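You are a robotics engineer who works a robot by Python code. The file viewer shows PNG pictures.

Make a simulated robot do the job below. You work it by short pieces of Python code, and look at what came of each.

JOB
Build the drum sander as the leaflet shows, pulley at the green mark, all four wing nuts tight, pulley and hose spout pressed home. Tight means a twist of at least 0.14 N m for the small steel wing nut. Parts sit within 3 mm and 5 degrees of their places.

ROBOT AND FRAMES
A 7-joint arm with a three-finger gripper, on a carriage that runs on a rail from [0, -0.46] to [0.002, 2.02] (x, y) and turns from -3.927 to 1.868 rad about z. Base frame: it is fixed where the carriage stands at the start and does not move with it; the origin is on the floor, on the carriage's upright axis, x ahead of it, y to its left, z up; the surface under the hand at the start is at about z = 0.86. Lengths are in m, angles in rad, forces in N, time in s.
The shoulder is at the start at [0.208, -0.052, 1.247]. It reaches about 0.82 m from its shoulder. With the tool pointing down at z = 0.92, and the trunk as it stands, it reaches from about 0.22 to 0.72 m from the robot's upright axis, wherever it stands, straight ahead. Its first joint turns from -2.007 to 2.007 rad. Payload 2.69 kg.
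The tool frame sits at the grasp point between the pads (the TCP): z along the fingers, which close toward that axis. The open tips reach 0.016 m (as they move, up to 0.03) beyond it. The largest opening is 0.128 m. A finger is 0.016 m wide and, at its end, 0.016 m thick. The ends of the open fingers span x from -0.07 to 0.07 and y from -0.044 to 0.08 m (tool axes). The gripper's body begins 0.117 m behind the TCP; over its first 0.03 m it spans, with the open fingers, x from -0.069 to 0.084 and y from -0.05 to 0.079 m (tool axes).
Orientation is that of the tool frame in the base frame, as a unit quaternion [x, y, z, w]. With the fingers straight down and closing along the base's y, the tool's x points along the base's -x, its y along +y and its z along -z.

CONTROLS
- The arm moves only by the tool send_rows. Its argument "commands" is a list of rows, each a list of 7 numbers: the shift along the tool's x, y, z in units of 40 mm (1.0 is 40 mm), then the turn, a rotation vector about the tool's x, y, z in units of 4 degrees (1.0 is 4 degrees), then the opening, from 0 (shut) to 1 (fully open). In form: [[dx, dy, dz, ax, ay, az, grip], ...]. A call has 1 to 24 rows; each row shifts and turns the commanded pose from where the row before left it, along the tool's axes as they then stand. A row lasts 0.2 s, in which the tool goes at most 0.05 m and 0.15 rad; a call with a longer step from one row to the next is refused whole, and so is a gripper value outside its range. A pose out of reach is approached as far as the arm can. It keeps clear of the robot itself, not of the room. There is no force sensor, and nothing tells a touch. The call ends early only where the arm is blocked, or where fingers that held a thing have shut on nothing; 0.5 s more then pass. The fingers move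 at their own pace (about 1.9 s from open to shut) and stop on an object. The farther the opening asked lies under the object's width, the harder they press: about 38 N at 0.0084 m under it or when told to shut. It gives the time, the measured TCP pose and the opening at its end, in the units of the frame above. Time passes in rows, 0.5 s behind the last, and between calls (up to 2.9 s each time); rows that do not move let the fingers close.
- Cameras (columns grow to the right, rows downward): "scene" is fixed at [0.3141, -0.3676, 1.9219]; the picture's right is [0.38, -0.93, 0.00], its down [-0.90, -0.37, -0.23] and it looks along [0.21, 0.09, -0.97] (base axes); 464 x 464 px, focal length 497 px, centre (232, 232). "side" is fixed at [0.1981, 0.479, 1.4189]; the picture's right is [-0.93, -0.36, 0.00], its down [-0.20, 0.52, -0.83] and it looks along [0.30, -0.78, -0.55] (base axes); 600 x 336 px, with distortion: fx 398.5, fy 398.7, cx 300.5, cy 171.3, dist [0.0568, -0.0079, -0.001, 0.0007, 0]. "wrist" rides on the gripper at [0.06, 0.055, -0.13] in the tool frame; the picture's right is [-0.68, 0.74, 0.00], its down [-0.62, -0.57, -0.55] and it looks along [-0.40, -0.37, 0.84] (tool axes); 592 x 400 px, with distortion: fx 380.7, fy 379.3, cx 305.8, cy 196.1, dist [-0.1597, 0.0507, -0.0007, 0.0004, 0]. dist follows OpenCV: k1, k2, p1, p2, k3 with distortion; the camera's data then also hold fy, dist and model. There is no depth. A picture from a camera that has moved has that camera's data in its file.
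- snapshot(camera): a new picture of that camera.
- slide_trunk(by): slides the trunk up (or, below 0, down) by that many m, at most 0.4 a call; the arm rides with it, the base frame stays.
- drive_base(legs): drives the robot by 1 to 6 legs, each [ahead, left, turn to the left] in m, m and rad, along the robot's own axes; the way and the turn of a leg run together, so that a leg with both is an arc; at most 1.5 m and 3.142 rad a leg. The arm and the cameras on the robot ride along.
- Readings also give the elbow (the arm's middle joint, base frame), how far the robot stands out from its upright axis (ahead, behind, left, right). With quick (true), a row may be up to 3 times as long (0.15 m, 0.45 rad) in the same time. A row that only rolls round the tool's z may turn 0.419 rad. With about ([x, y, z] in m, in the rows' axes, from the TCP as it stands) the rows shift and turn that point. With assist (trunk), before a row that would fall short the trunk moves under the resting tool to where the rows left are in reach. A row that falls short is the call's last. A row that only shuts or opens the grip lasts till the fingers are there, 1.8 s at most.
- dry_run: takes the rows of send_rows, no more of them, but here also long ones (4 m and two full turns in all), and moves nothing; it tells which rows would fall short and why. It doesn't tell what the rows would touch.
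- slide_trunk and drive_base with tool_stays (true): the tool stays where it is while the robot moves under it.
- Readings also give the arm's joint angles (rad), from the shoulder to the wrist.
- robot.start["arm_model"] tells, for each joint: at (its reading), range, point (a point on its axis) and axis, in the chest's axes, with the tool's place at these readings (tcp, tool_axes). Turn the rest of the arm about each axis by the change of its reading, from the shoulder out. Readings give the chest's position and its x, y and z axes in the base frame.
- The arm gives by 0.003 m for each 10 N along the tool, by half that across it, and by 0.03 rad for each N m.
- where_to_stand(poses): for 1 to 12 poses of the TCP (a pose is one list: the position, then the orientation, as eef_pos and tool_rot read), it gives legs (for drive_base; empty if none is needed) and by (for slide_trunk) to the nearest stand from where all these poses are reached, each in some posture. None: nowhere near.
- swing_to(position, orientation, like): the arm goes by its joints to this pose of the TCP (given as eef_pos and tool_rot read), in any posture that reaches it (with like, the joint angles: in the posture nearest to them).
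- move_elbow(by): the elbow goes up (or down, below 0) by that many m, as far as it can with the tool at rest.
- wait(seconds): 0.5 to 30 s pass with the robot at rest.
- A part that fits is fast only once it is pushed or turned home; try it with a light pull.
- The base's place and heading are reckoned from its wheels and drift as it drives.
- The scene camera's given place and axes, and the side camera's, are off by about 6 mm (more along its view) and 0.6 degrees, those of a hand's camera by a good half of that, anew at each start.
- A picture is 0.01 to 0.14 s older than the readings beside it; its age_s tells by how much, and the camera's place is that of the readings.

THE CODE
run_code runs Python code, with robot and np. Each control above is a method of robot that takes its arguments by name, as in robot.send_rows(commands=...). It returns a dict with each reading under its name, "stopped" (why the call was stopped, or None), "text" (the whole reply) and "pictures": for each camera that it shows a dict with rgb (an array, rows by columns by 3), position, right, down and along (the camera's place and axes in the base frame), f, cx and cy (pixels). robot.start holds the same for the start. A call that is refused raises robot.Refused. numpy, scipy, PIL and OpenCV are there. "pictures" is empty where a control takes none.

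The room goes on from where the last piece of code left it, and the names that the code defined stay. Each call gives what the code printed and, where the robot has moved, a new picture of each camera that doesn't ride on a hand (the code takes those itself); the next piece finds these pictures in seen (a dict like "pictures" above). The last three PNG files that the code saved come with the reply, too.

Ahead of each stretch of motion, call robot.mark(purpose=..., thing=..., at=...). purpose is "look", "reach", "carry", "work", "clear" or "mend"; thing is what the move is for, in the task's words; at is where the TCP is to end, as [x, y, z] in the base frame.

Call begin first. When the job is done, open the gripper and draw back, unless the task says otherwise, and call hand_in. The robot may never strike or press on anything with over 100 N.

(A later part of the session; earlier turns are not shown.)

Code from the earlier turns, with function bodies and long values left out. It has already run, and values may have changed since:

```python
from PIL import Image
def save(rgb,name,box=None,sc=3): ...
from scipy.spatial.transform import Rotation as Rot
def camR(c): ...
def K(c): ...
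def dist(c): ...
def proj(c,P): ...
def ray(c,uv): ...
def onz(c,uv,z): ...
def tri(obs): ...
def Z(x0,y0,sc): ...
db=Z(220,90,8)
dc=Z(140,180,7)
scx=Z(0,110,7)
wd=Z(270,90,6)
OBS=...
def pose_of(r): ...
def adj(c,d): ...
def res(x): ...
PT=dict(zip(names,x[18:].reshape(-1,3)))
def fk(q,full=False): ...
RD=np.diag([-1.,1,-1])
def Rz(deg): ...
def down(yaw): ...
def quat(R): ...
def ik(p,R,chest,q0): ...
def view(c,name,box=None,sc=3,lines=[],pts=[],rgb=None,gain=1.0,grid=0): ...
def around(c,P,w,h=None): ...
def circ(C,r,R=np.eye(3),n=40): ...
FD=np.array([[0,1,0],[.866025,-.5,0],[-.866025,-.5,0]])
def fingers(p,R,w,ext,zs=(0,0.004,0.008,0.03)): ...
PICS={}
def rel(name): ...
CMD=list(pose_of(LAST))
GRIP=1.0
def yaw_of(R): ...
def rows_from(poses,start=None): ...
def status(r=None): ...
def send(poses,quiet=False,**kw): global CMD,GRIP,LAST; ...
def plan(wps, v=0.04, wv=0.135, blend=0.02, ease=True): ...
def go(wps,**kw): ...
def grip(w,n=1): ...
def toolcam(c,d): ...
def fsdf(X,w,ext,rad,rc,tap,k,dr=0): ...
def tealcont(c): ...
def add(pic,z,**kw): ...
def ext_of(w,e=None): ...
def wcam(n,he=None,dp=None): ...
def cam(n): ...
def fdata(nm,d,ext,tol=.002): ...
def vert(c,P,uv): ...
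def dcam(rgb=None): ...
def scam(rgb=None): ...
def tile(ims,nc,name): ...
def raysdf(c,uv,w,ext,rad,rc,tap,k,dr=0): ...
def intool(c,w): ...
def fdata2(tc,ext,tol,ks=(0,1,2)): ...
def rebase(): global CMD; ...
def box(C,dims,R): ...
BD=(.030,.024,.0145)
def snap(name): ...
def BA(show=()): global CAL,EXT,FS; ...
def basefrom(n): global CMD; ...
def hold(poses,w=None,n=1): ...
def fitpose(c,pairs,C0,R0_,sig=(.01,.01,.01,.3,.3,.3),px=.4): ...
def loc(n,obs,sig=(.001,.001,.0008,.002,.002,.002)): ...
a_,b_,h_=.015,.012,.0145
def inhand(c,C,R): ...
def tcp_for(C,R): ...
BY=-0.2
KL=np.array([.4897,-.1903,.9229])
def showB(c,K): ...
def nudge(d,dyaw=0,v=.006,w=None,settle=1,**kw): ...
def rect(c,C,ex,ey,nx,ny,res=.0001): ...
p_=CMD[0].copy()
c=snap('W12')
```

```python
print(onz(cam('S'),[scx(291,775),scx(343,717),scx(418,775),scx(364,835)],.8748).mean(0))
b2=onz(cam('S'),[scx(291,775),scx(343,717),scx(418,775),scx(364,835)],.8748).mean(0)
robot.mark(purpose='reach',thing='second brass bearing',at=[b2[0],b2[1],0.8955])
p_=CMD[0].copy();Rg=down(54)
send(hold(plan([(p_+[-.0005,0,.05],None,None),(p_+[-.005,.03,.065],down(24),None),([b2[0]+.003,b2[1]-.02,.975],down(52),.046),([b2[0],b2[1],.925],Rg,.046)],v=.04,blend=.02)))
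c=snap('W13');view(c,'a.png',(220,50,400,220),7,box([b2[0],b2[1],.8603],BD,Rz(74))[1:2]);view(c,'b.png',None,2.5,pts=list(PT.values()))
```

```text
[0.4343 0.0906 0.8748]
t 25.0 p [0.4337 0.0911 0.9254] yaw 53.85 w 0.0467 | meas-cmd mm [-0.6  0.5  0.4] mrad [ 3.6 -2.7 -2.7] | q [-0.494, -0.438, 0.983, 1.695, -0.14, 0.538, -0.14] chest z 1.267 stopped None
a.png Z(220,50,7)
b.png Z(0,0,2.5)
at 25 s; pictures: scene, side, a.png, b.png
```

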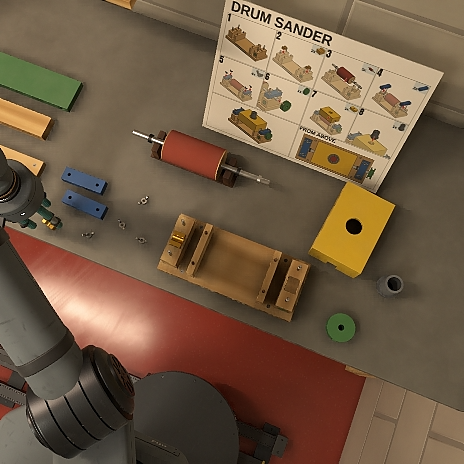

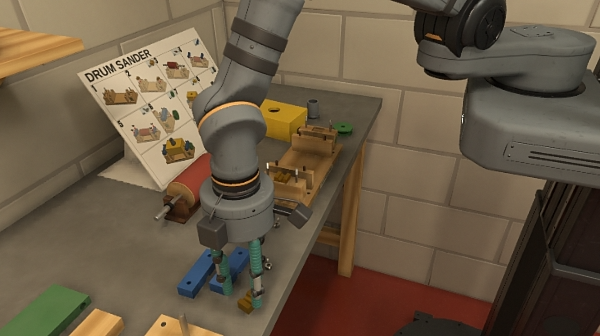

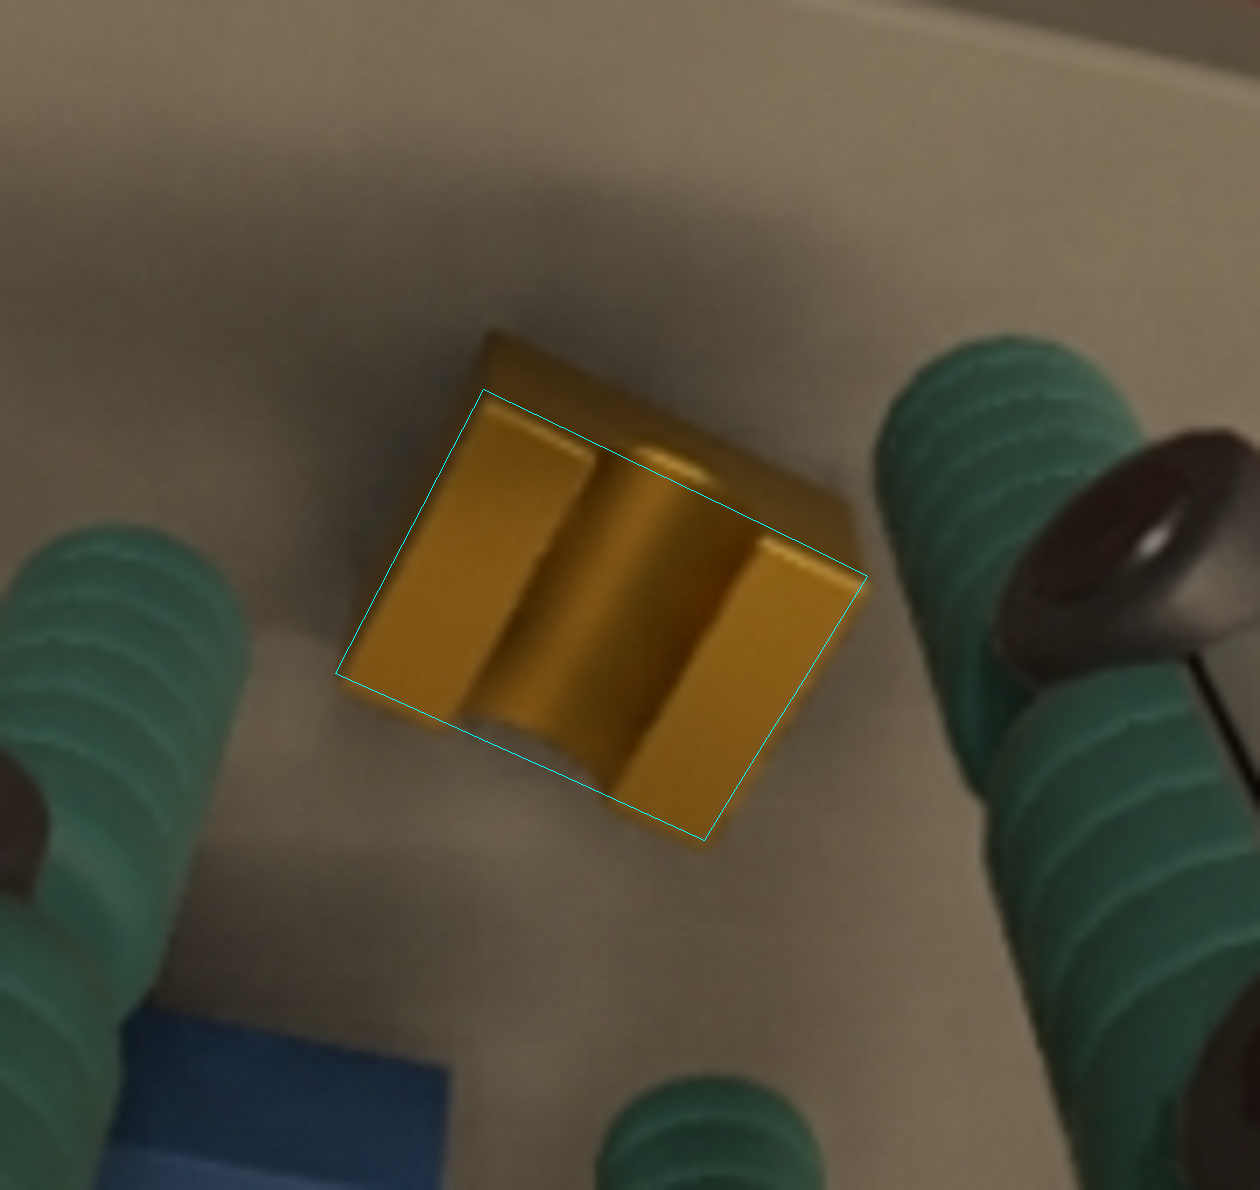

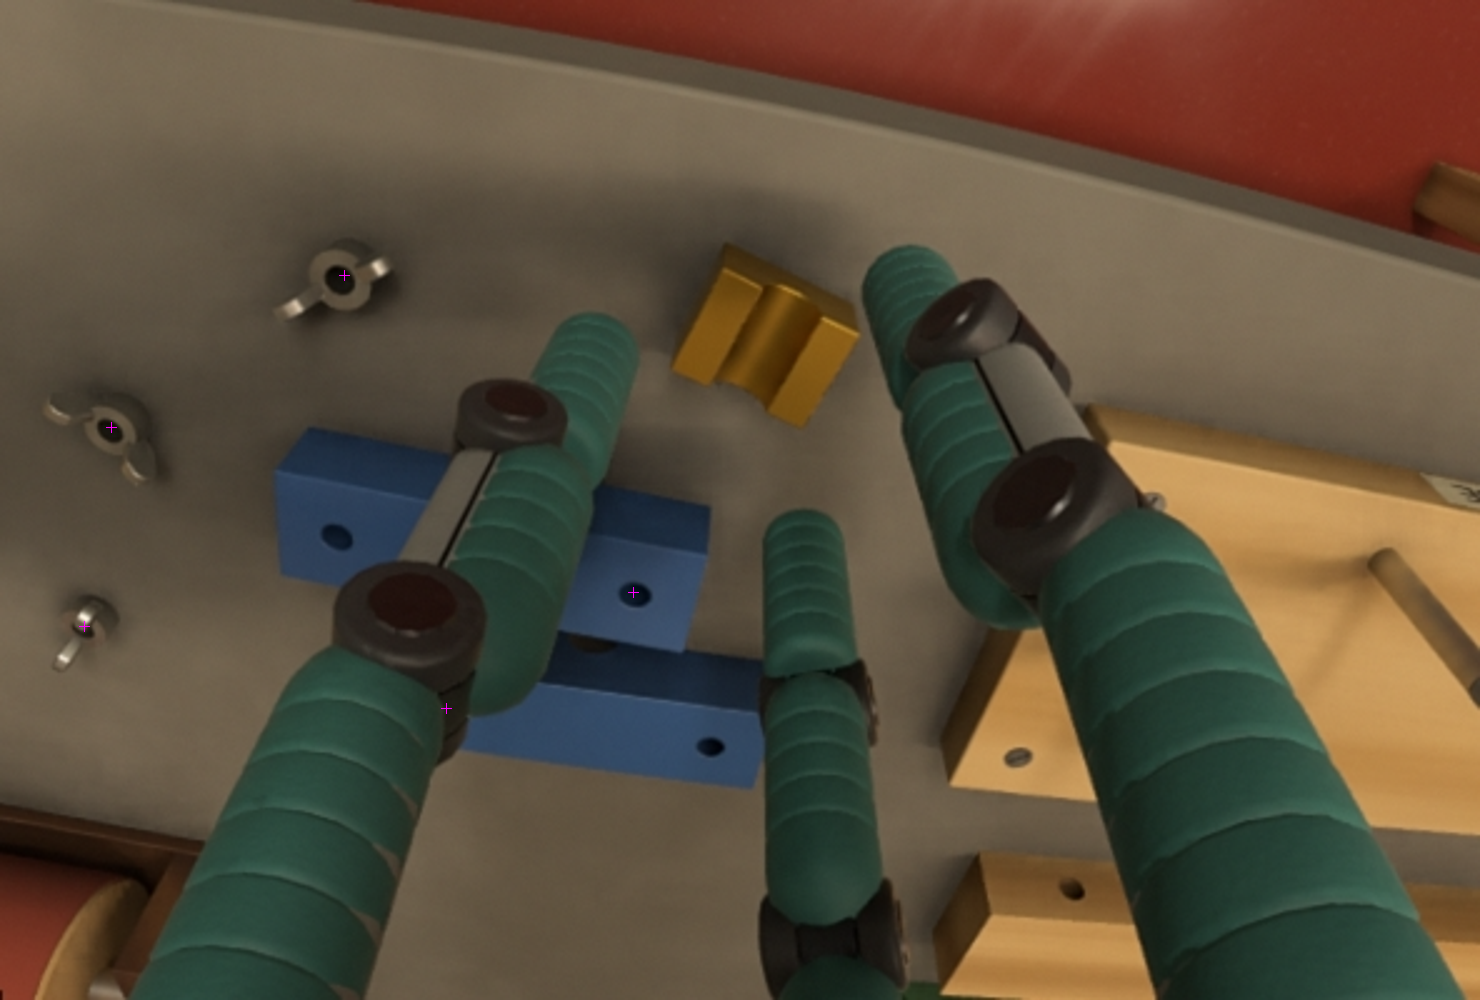

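```python
def fuse(n):
    w=PICS[n]
    if 'pr' not in w: w['pr'],w['Rr']=w['p'],w['R']
    d=w['pr']-w['cmd'][0];w['p']=w['cmd'][0]+np.where(abs(d)<.002,.5*d,d)
    w['R']=Rot.from_rotvec(.4*Rot.from_matrix(w['Rr']@w['cmd'][1].T).as_rotvec()).as_matrix()@w['cmd'][1];return wcam(n)
_snap=snap
def snap(n): _snap(n);return fuse(n)
def basefrom(n): CMD[0]=cam(n)['p'].copy()
c=fuse('W13');z=Z(220,50,7);y=Z(0,0,2.5)
add('W13',y,n4=(339,280),n2=(110,430),c2L=(634,595),c2R=(336,537),c1L=(710,747));add('D',dc,c2R=(702,511),c1L=(342,719))
C,R=fitpose(c,[((-a_,b_,h_),z(484,398)),((a_,b_,h_),z(869,586)),((a_,-b_,h_),z(709,851)),((-a_,-b_,h_),z(339,684)),((-a_,b_,0),z(492,325))],[b2[0],b2[1],.8603],Rz(74),(.01,.01,.0005,.003,.003,.3))
yb=Rot.from_matrix(R).as_euler('xyz',degrees=True)[2];Rg=down(yb-18.5);g=C-Rg@[-.0003,.0025,.0353];print(g)
basefrom('W13')
send(hold(hold(plan([(g+[0,0,.015],Rg,None),(g,Rg,None)],v=.015,blend=.005)),.026,2))
c=snap('W14');view(c,'a.png',(235,85,365,215),9,box(C,BD,R)[1:2],gain=1.4)
```

```text
fit C [0.4349 0.0905 0.8606] eul [ 0.02 -0.01 74.27] res px [ 0.1  0.1  0.2 -0.2 -0.2 -0.3 -0.1 -0.1  0.   0.7]
[0.4368 0.0888 0.8959]
t 27.2 p [0.4359 0.0887 0.8948] yaw 55.54 w 0.0315 | meas-cmd mm [-0.9 -0.1 -1.1] mrad [-1.8 -0.9 -4. ] | q [-0.489, -0.436, 1.068, 1.658, -0.126, 0.48, -0.166] chest z 1.267 stopped None
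a.png Z(235,85,9)
at 27 s; pictures: scene, side, a.png
```

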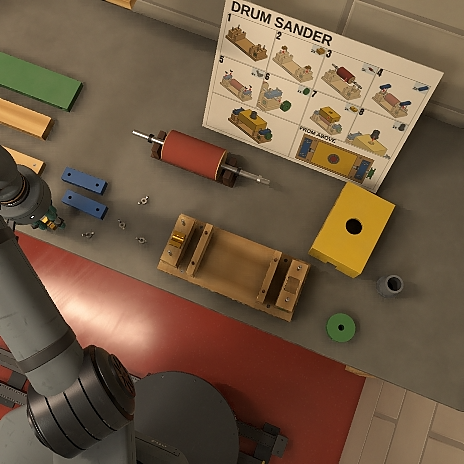

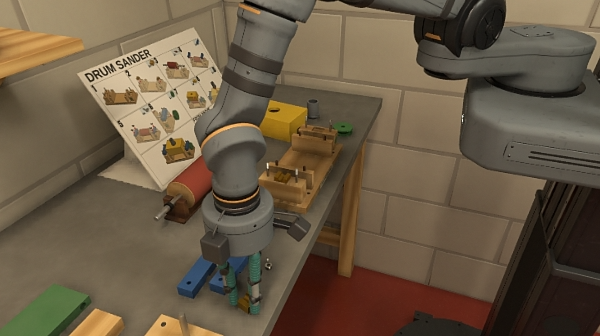

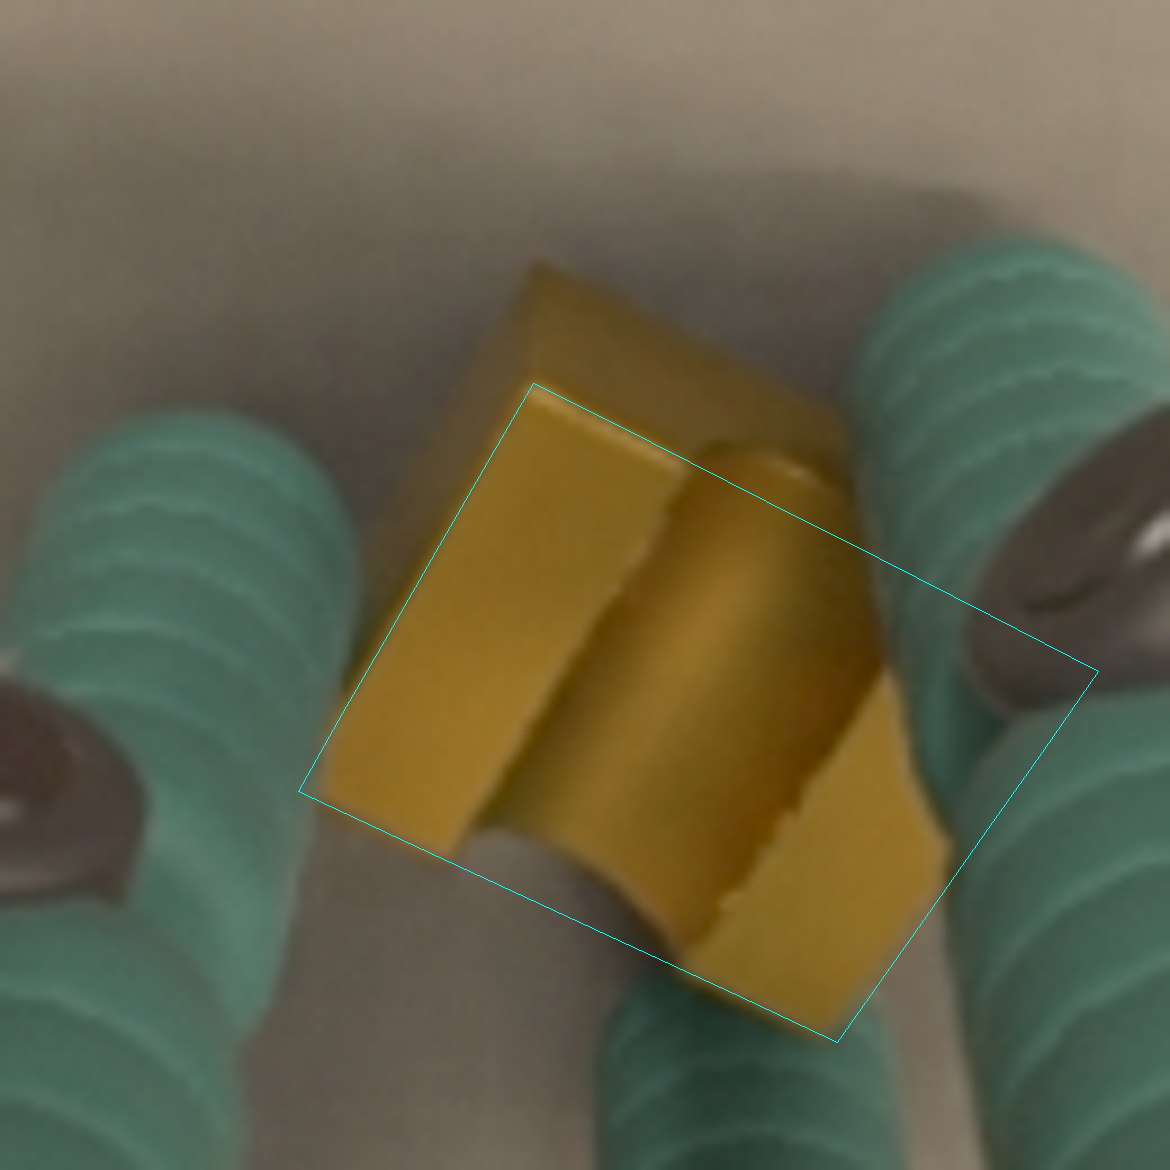

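```python
HC=np.array([0,.0027,.0352]);HR=RD.T@Rz(18.5);KR=np.array([.4891,-.4401,.9229])
pt,Rt=tcp_for(KR+[0,0,.034],Rz(BY));p_=CMD[0].copy()
robot.mark(purpose='carry',thing='second brass bearing',at=list(pt-[0,0,.038]))
send(hold(plan([(p_+[0,0,.04],None,None),([.47,-.12,1.02],down(25),None),(pt+[0,.02,.028],Rt,None),(pt,Rt,None)],v=.04,blend=.03)))
c=snap('W15');view(c,'a.png',(245,100,355,215),10,gain=1.4);view(c,'b.png',(130,0,460,250),4.5,pts=[PT[k] for k in PT if k[0] in 'kstpw']);view(c,'c.png',None,2.5,pts=list(PT.values()))
```

```text
t 31.0 p [ 0.4879 -0.4439  0.9911] yaw -18.53 w 0.0305 | meas-cmd mm [-0.3 -1.2 -1. ] mrad [0.6 3.9 3. ] | q [0.363, -0.063, 0.604, 2.232, -0.096, 0.358, -0.059] chest z 1.267 stopped None
a.png Z(245,100,10)
b.png Z(130,0,4.5)
c.png Z(0,0,2.5)
at 31 s; pictures: scene, side, a.png, b.png, c.png
```

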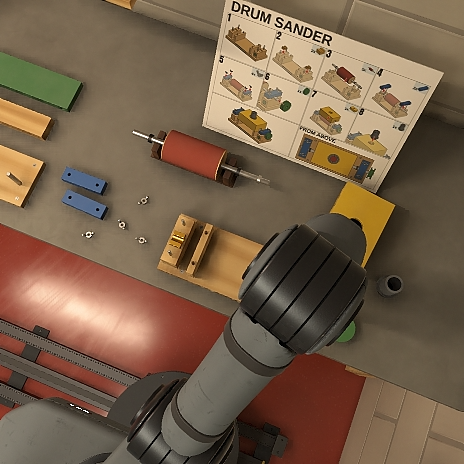

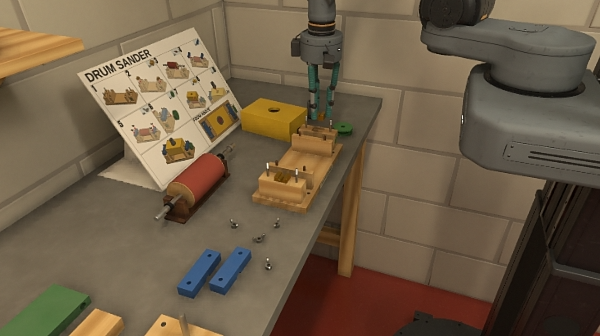

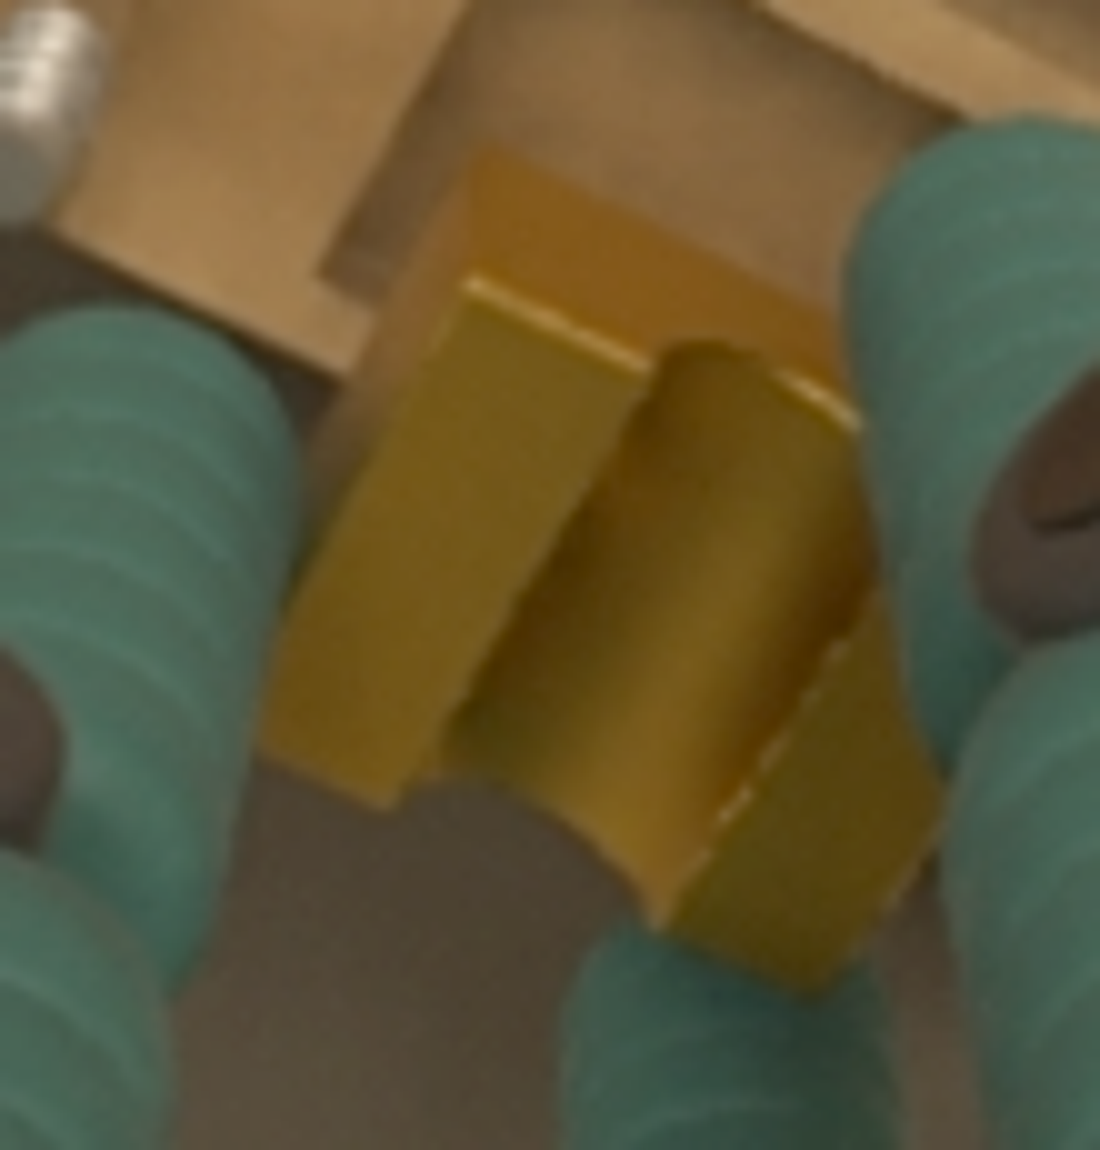

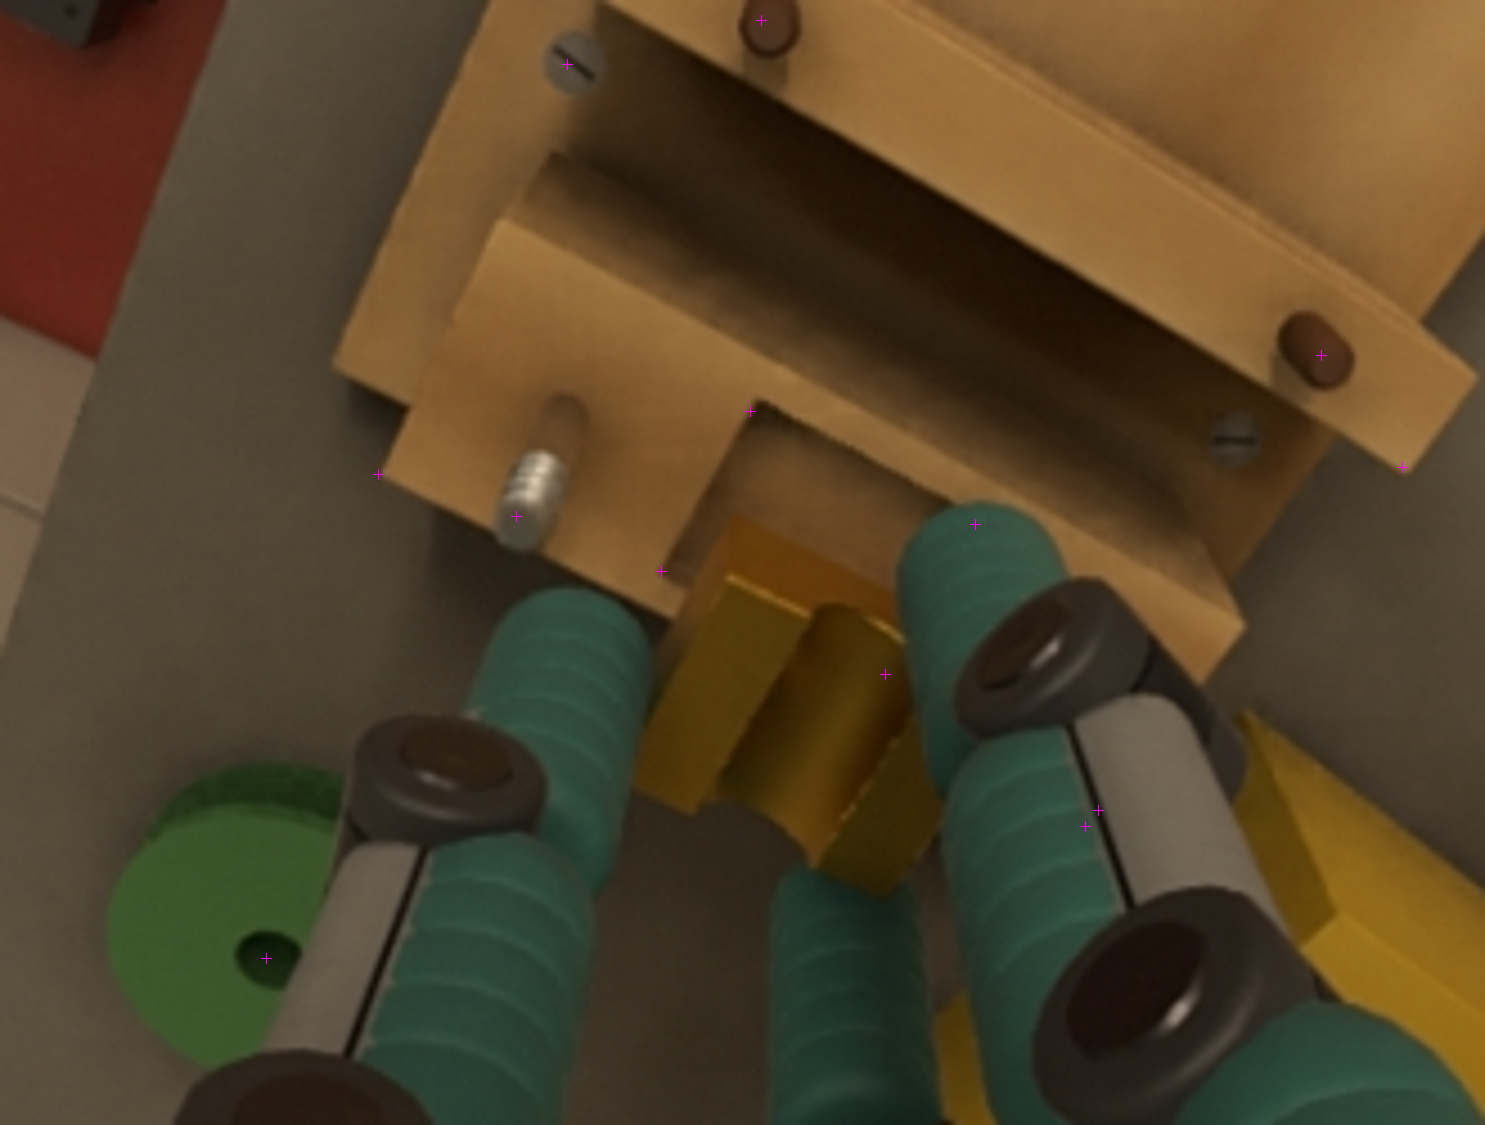

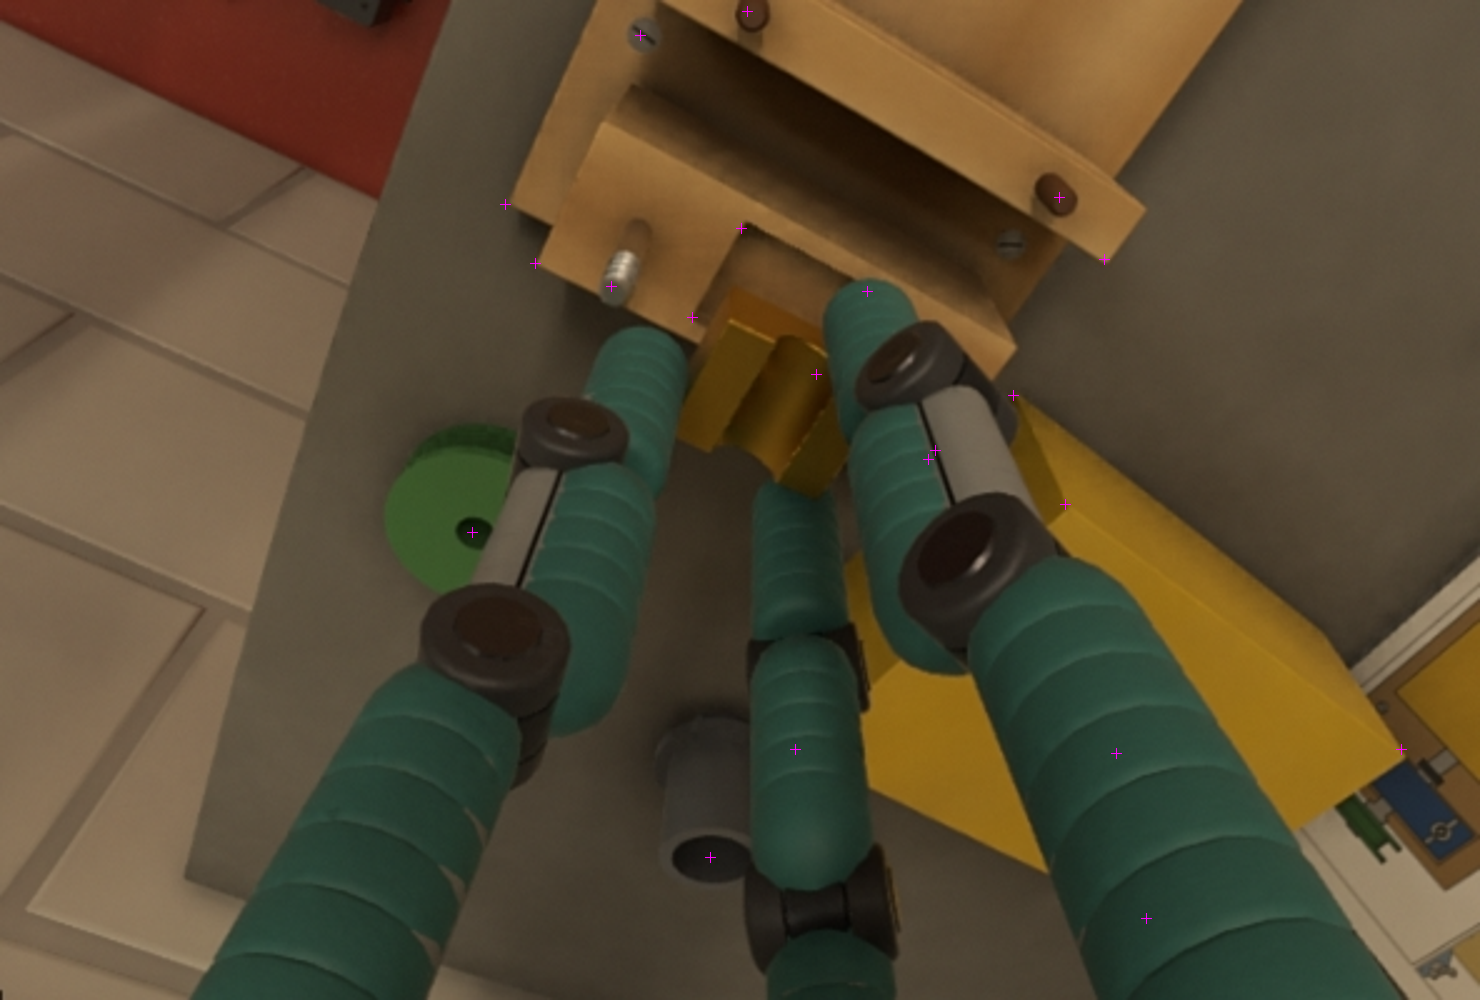

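```python
z=Z(130,0,4.5);y=Z(0,0,2.5);x_=Z(245,100,10)
add('W15',z,sRN=(520,526),pRN=(770,27),pRF=(1324,359),scRN=(574,63),kR_LN=(757,396),tR_RN=(381,476),bRN=(333,366),wR_RF=(1408,474),h1=(1339,913),h1b=(1244,708),pul=(270,959))
add('W15',x_,kR_RN=(311,276));add('W15',y,spt=(711,858),h4=(1405,756))
for k in ['kR_LN','kR_LF','kR_RF']: OBS[k].pop('W6',None)
OBS['kR_LN'].pop('S');OBS['bRN'].pop('D')
PSIG=np.array([.0007,.0007,.0007,.0025,.0025,.0025])
BA(('k','sL','sR','n','h','p','c','t','w','sc','spt'))
c=cam('W15');z=x_
C,R=fitpose(c,[((-a_,b_,h_),z(466,275)),((a_,-b_,h_),z(812,1003)),((-.0065,-b_,h_),z(388,812)),((.0065,-b_,h_),z(660,935)),((-.0065,b_,h_),z(655,362)),((-a_,b_,0),z(478,140))],c['p']+c['R']@HC,c['R']@HR,(.01,.01,.0005,.02,.02,.3))
HC,HR=inhand(c,C,R);print(HC)
for w in [.0305,.036]:
    F=(FD*(w/2+.008)+[0,0,.025]-HC)@HR;print(w,F[:,:2]*1e3,[np.hypot(abs(f[0])-.034,f[1])-.011 for f in F])
print(onz(c,y(186,875),.8603))
```

```text
[[ 0.0068  0.0011  0.0071  0.0129  0.0062  0.0052]
 [ 0.002  -0.0044  0.0061  0.0049  0.0037  0.0056]
 [-0.0009 -0.0019  0.0057  0.0023  0.0004 -0.0037]] sd [0.0003 0.0004 0.0004 0.0017 0.0016 0.001 ] [0.03   0.0703 0.0298] [0.0079 0.004 ] rms 0.6558732395648778
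W0 [ 0.17  0.22 -0.33 -0.47 -3.57  0.38]
W13 [-0.31  0.36 -0.34  1.21  0.05 -1.15]
W15 [-0.16  0.25 -0.27 -1.7   2.04  1.42]
W2 [-1.65  0.32  0.79  1.45  2.59  1.16]
W3 [ 0.27 -0.37  0.01  0.65  0.71  1.04]
W4 [ 0.43 -0.49  0.19 -0.39 -3.32 -1.16]
W5 [ 0.22  0.74 -1.17  0.39 -0.12 -0.98]
W6 [ 0.48  0.1   0.32 -1.1   0.06 -0.17]
W7 [-0.16 -0.69  0.64  0.01  0.13 -0.1 ]
 bad W2 sLF [-0.4 -1.1]
 bad W4 bLN [ 0.3 -1.2]
sLF [ 0.5239 -0.1906  0.957 ]
sLN [ 0.456  -0.1903  0.9573]
sRF [ 0.5234 -0.4401  0.9573]
sRN [ 0.4554 -0.4402  0.9574]
pLF [ 0.5238 -0.2394  0.9336]
pLN [ 0.4558 -0.2394  0.9337]
pRF [ 0.5233 -0.3909  0.9335]
pRN [ 0.4556 -0.391   0.9335]
scLN [ 0.4379 -0.2183  0.878 ]
scRN [ 0.4376 -0.4122  0.878 ]
kL_LF [ 0.5054 -0.1783  0.9226]
kL_LN [ 0.4742 -0.1779  0.9232]
kL_RN [ 0.4743 -0.2023  0.923 ]
kL_RF [ 0.5055 -0.2024  0.923 ]
kR_LF [ 0.5041 -0.4289  0.923 ]
kR_LN [ 0.4739 -0.4276  0.923 ]
kR_RN [ 0.474  -0.4525  0.9228]
kR_RF [ 0.5052 -0.4515  0.9229]
tL_LN [ 0.4403 -0.1735  0.9227]
tL_RN [ 0.44   -0.2066  0.9229]
tR_RF [ 0.5393 -0.4573  0.9229]
tR_RN [ 0.4398 -0.4569  0.9228]
wL_LN [ 0.4352 -0.2324  0.923 ]
wL_RF [ 0.5449 -0.246   0.9229]
wR_RF [ 0.5448 -0.3977  0.9228]
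h1 [ 0.578  -0.4521  0.9214]
h2 [ 0.5634 -0.5611  0.9215]
h3 [ 0.7278 -0.5837  0.9215]
h4 [ 0.7418 -0.4736  0.9215]
hc [ 0.6522 -0.5173  0.9215]
h1b [ 0.578  -0.452   0.8612]
spt [ 0.5706 -0.6329  0.913 ]
pul [ 0.4525 -0.5661  0.8786]
n1 [ 0.5529 -0.0756  0.867 ]
n2 [ 0.4852 -0.0543  0.8672]
n3 [ 0.4696 -0.1085  0.867 ]
n4 [0.4384 0.0032 0.8671]
c1R [0.5454 0.0301 0.8804]
c2L [0.497  0.0732 0.8806]
colL [ 0.6799 -0.0418  0.9064]
tL_LF [ 0.5393 -0.1732  0.9228]
c2R [0.4947 0.005  0.88  ]
c1L [0.5441 0.0985 0.8805]
fit C [ 0.4883 -0.4415  0.9565] eul [-0.31  0.2   0.68] res px [ 0.2 -0.2  0.5  0.1  0.2 -0.2 -0.9 -0.6 -0.1  0.3 -0.   0.5]
[0.     0.0016 0.0348]
0.0305 [[  7.15    20.3767]
 [-23.3486  -5.9199]
 [ 14.6744 -19.1839]] [np.float64(0.022706569758713612), np.float64(0.0011859836810842236), np.float64(0.016230476387285996)]
0.036 [[  8.0558  22.9733]
 [-26.0501  -6.4337]
 [ 16.4702 -21.2666]] [np.float64(0.02365359485875582), np.float64(-0.0007729209493782651), np.float64(0.016560130210645303)]
[ 0.391  -0.8544  0.8603]
at 31 s; pictures: none, as the robot has not moved
```

```python
BY=-0.12;KR=np.array([.4894,-.4401,.9229]);KL=np.array([.4899,-.1902,.9229])
def corr(C,R,Ct,yawt,n):
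    # command that takes the held thing from its measured pose to the target (turn about the vertical only)
    dy=yawt-Rot.from_matrix(R).as_euler('xyz',degrees=True)[2];c=cam(n);basefrom(n)
    return np.array(Ct)+Rz(dy)@(c['p']-C),Rz(dy)@CMD[1]
pt,Rt=corr(C,R,KR+[.0001,0,.002],BY,'W15')
send(hold(plan([(pt+[.0004,0,.024],Rt,None),(pt,Rt,None)],v=.012,blend=.005)))
c=snap('W16');view(c,'a.png',(225,85,365,215),9,gain=1.4);Image.fromarray(rect(c,KR,[0,1,0],[1,0,0],1000,1000,.00005)).save('b.png');view(c,'c.png',(130,0,500,250),4,pts=[PT[k] for k in PT if k[0] in 'kstpw'])
```

```text
t 32.4 p [ 0.4869 -0.4434  0.9603] yaw -19.45 w 0.0305 | meas-cmd mm [-2.2 -1.8  0.6] mrad [ 2.  -0.3  0.8] | q [0.356, -0.054, 0.71, 2.229, -0.054, 0.232, -0.024] chest z 1.2673 stopped None
a.png Z(225,85,9)
c.png Z(130,0,4)
at 32 s; pictures: scene, side, a.png, b.png, c.png
```

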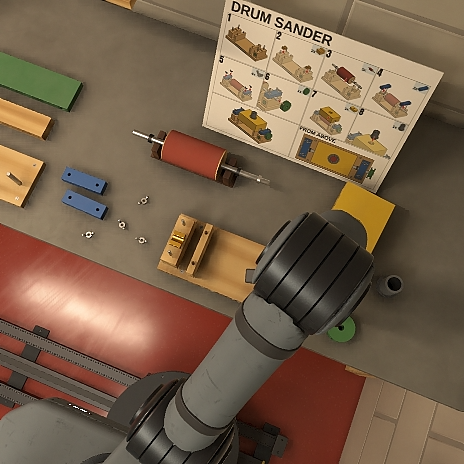

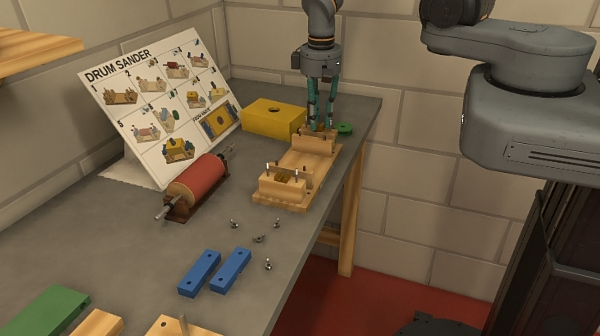

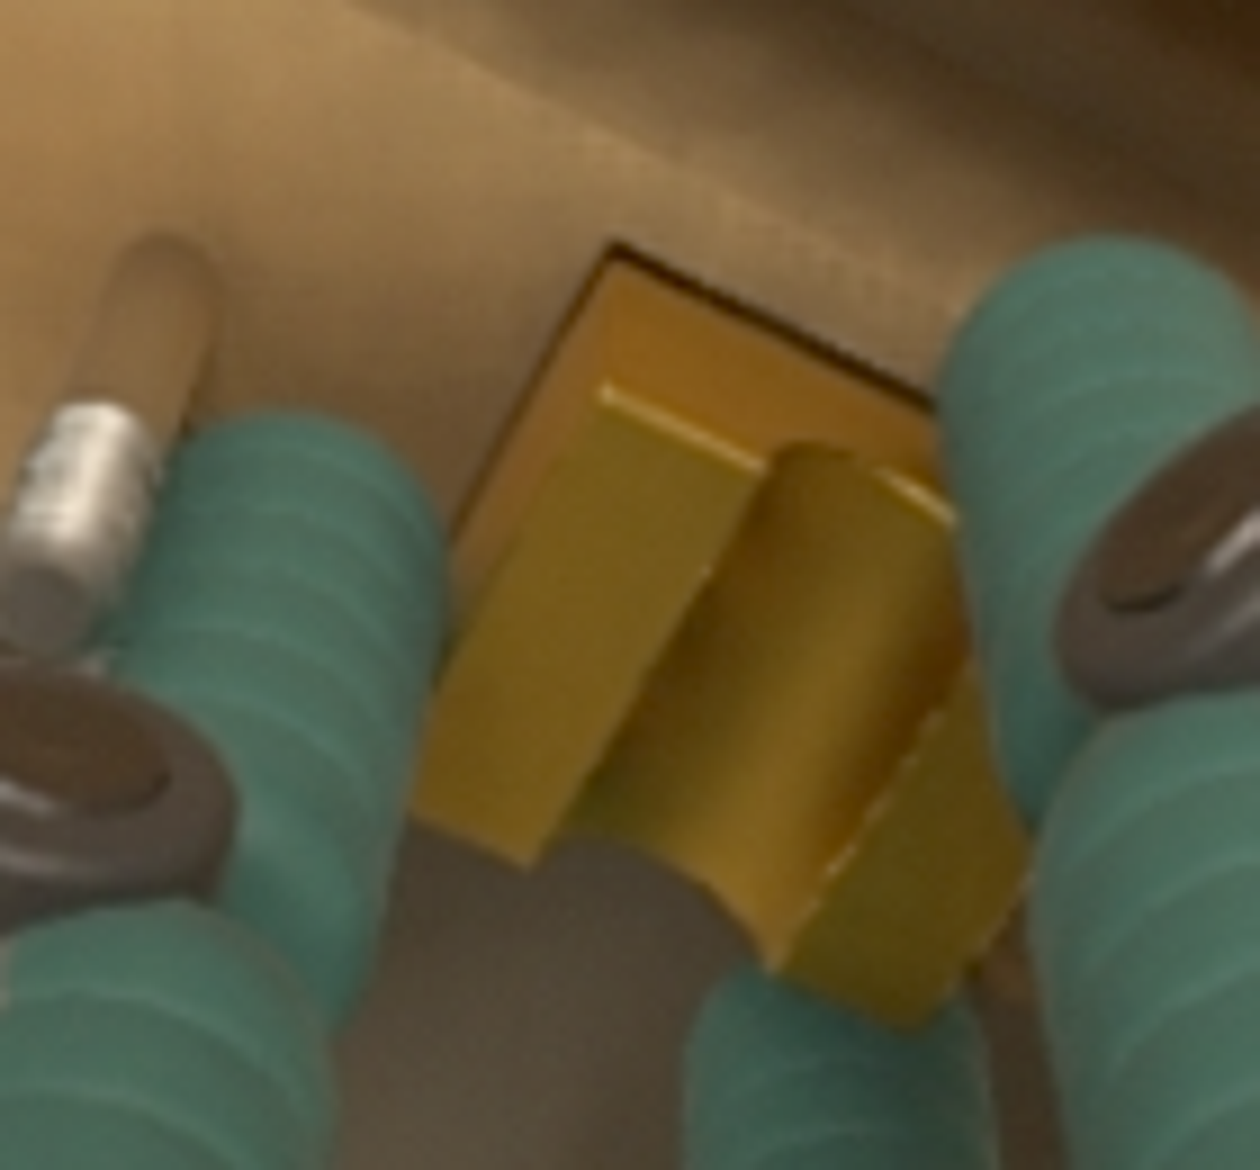

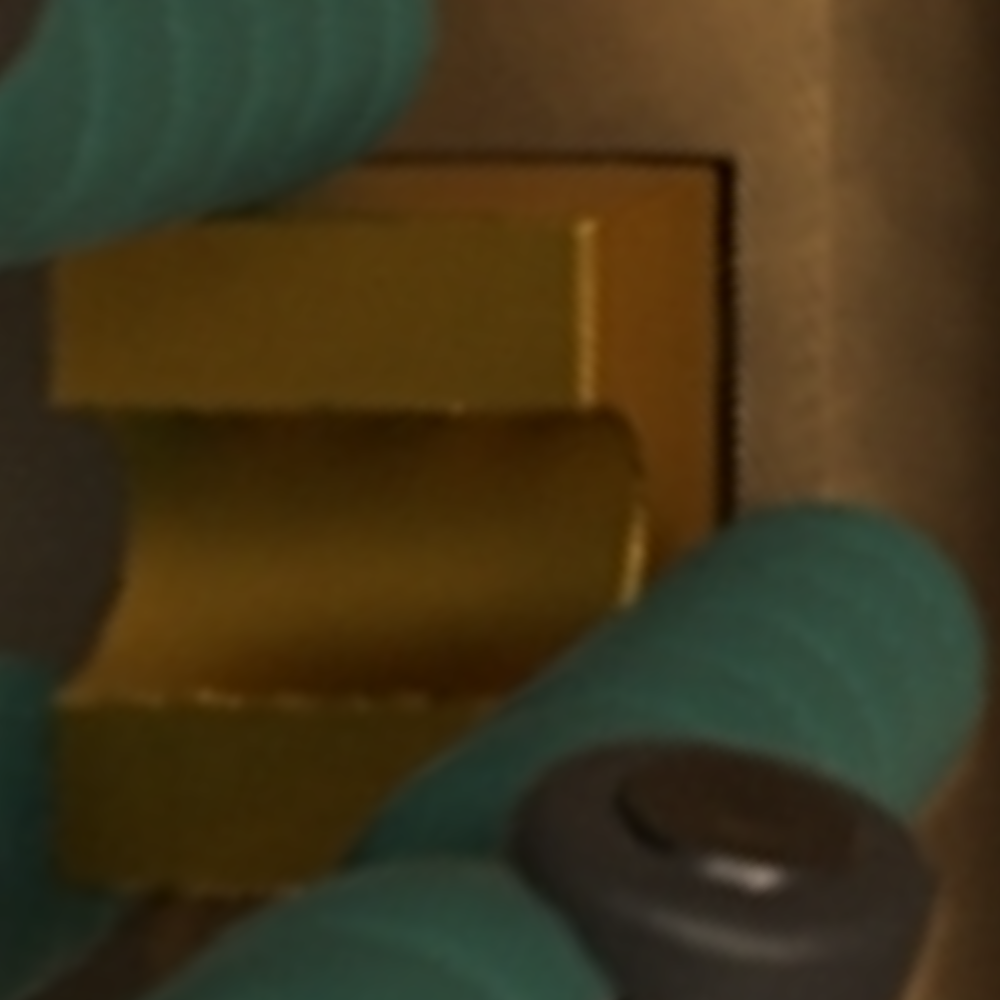

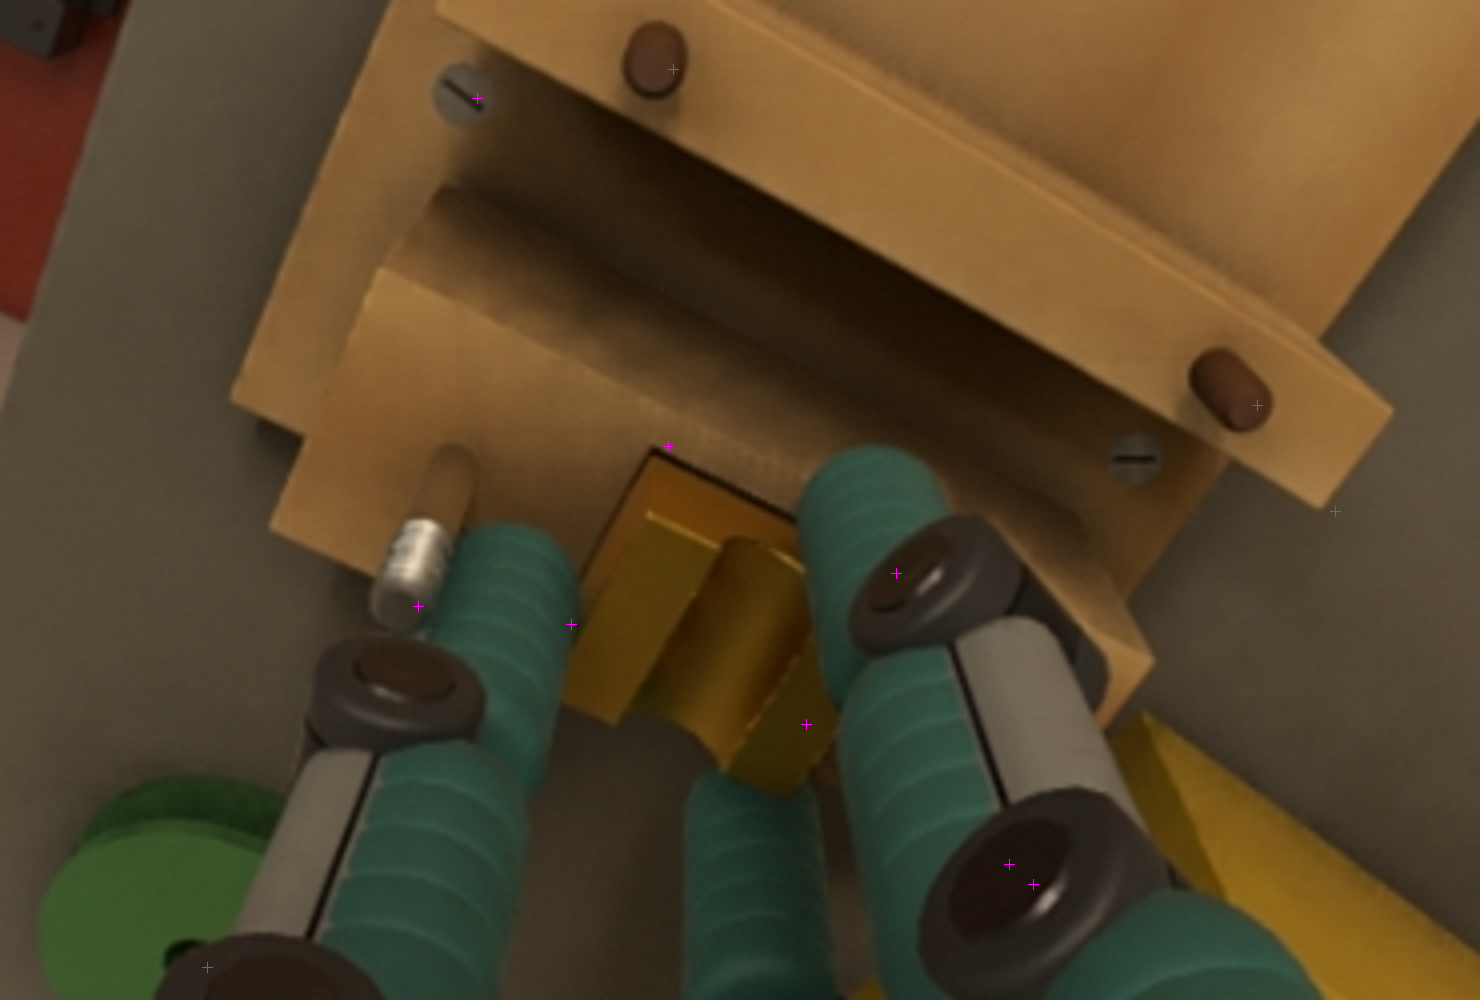

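```python
y=Z(130,0,4);z=Z(225,85,9)
c=loc('W16',[('sRN',y(400,603)),('pRN',y(654,68)),('pRF',y(1241,402)),('scRN',y(464,94)),('kR_LN',z(612,235)),('tR_RN',y(269,526)),('bRN',y(230,399)),('wR_RF',y(1320,510))])
z=Z(245,100,10)
C,R=fitpose(c,[((-a_,b_,h_),z(466,275)),((a_,-b_,h_),z(812,1003)),((-.0065,-b_,h_),z(388,812)),((.0065,-b_,h_),z(660,935)),((-.0065,b_,h_),z(655,362)),((-a_,b_,0),z(478,140))],c['p']+c['R']@HC,c['R']@HR,(.01,.01,.0005,.02,.02,.3))
print((C-KR)*1e3,c['p']-CMD[0])
```

```text
loc W16 [ 1.77  0.6   0.12 -0.91 -1.38  2.52] res [-0.2  0.   0.1 -0.5 -0.1  0.1 -0.1  0.2 -0.1 -0.2  0.1  0.5  0.5  0.3  0.  -0.1]
fit C [ 0.4892 -0.4402  0.9256] eul [-0.21 -0.03 -0.11] res px [ 0.2 -0.2  0.6  0.1  0.1 -0.1 -0.8 -0.6 -0.1  0.3 -0.1  0.4]
[-0.241  -0.1294  2.6996] [-0.0004 -0.0003  0.0004]
at 32 s; pictures: none, as the robot has not moved
```

```python
basefrom('W16');p_=CMD[0].copy()
send(hold([(p_+[.00045,-.0005,-.0015],CMD[1],GRIP),(p_+[.00045,-.0005,-.004],CMD[1],GRIP),(p_+[.00045,-.0005,-.0062],CMD[1],GRIP)]))
c=snap('W17');Image.fromarray(rect(c,KR,[0,1,0],[1,0,0],800,800,.00006)).save('b.png')
```

```text
t 33.3 p [ 0.4906 -0.444   0.9545] yaw -19.45 w 0.0305 | meas-cmd mm [ 1.5 -1.6  0.6] mrad [ 2.  -0.3  0.8] | q [0.356, -0.054, 0.733, 2.224, -0.049, 0.215, -0.021] chest z 1.2673 stopped None
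at 33 s; pictures: scene, side, b.png
```

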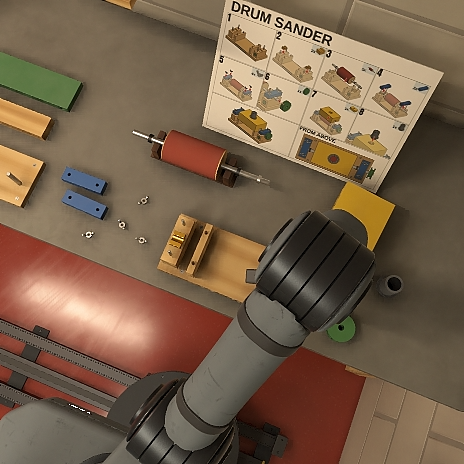

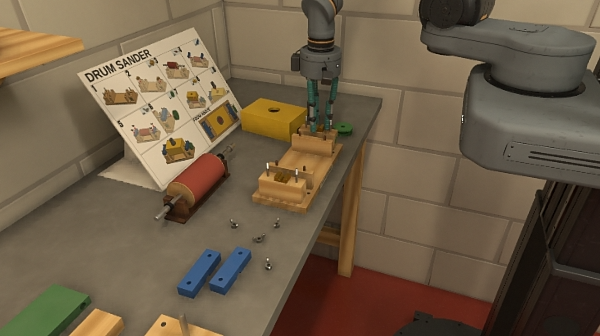

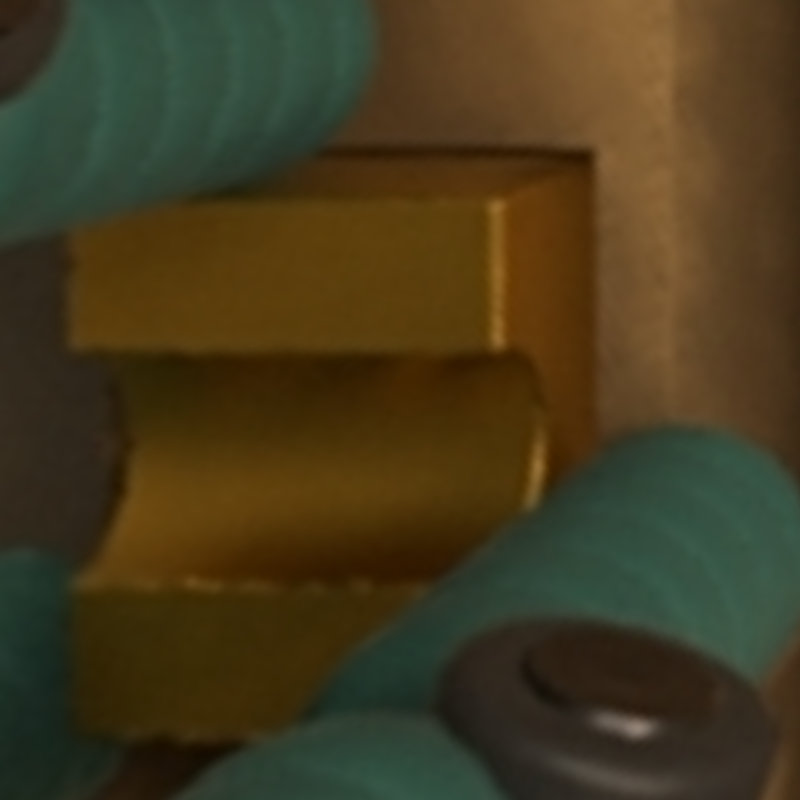

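```python
s5=Z(190,0,5);y=Z(0,0,2.5)
for k,o in {'endL':[('W0',wd(1172,83)),('W2',y(1379,194)),('D',dc(116,266))],'colL':[('W0',wd(1015,202)),('W2',y(1272,297)),('D',dc(205,180)),('S',scx(1055,198))],
 'colR':[('W0',wd(303,720)),('S',s5(238,855)),('D',db(8,533))],'ring':[('W0',wd(165,830)),('S',s5(348,893)),('D',db(80,465)),('W2',y(752,765))],'endR':[('W0',wd(107,866)),('S',s5(397,908)),('D',db(112,435)),('W2',y(727,787))]}.items():
    print(k,*tri([(cam(n),u) for n,u in o]))
def drum(C,R):
    Ra=R@np.array([[1,0,0],[0,0,1],[0,-1,0.]]);L=[]
    for yy,r in DM: L.append(circ(C+R@[0,yy,0],r,Ra))
    return L
DM=[(.0595,.032),(-.0595,.032),(.096,.01),(.103,.01),(-.096,.01),(-.103,.01),(.14,.006),(-.172,.006),(-.156,.0085)]
DC=np.array([.6825,-.1412,.9064]);DR=Rz(1.5)
ims=[view(cam('W0'),None,(270,90,480,250),6,drum(DC,DR))];ims[0].save('a.png')
view(scam(),'b.png',(120,110,280,205),8,drum(DC,DR));view(dcam(),'c.png',(145,135,245,235),10,drum(DC,DR))
```

```text
endL [ 0.6795 -0.0009  0.9063] [-0.2813 -0.2443  0.2406  0.2047  0.2018  0.258 ]
colL [ 0.6799 -0.0418  0.9064] [-0.1345 -0.3998  0.0831  0.3927  0.039   0.301  -0.2897  0.0204]
colR [ 0.6786 -0.2474  0.9082] [ 0.0095  0.1839 -0.1286  0.4438 -0.3524  0.0404]
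ring [ 0.6809 -0.2975  0.9058] [-0.7437 -0.183  -0.0665  0.5054 -0.1192 -0.3294  0.6844  0.049 ]
endR [ 0.6829 -0.3188  0.9026] [-0.113   0.5135 -0.3932  0.69   -0.687   0.5221 -0.027   0.08  ]
b.png Z(120,110,8)
c.png Z(145,135,10)
at 33 s; pictures: a.png, b.png, c.png
```

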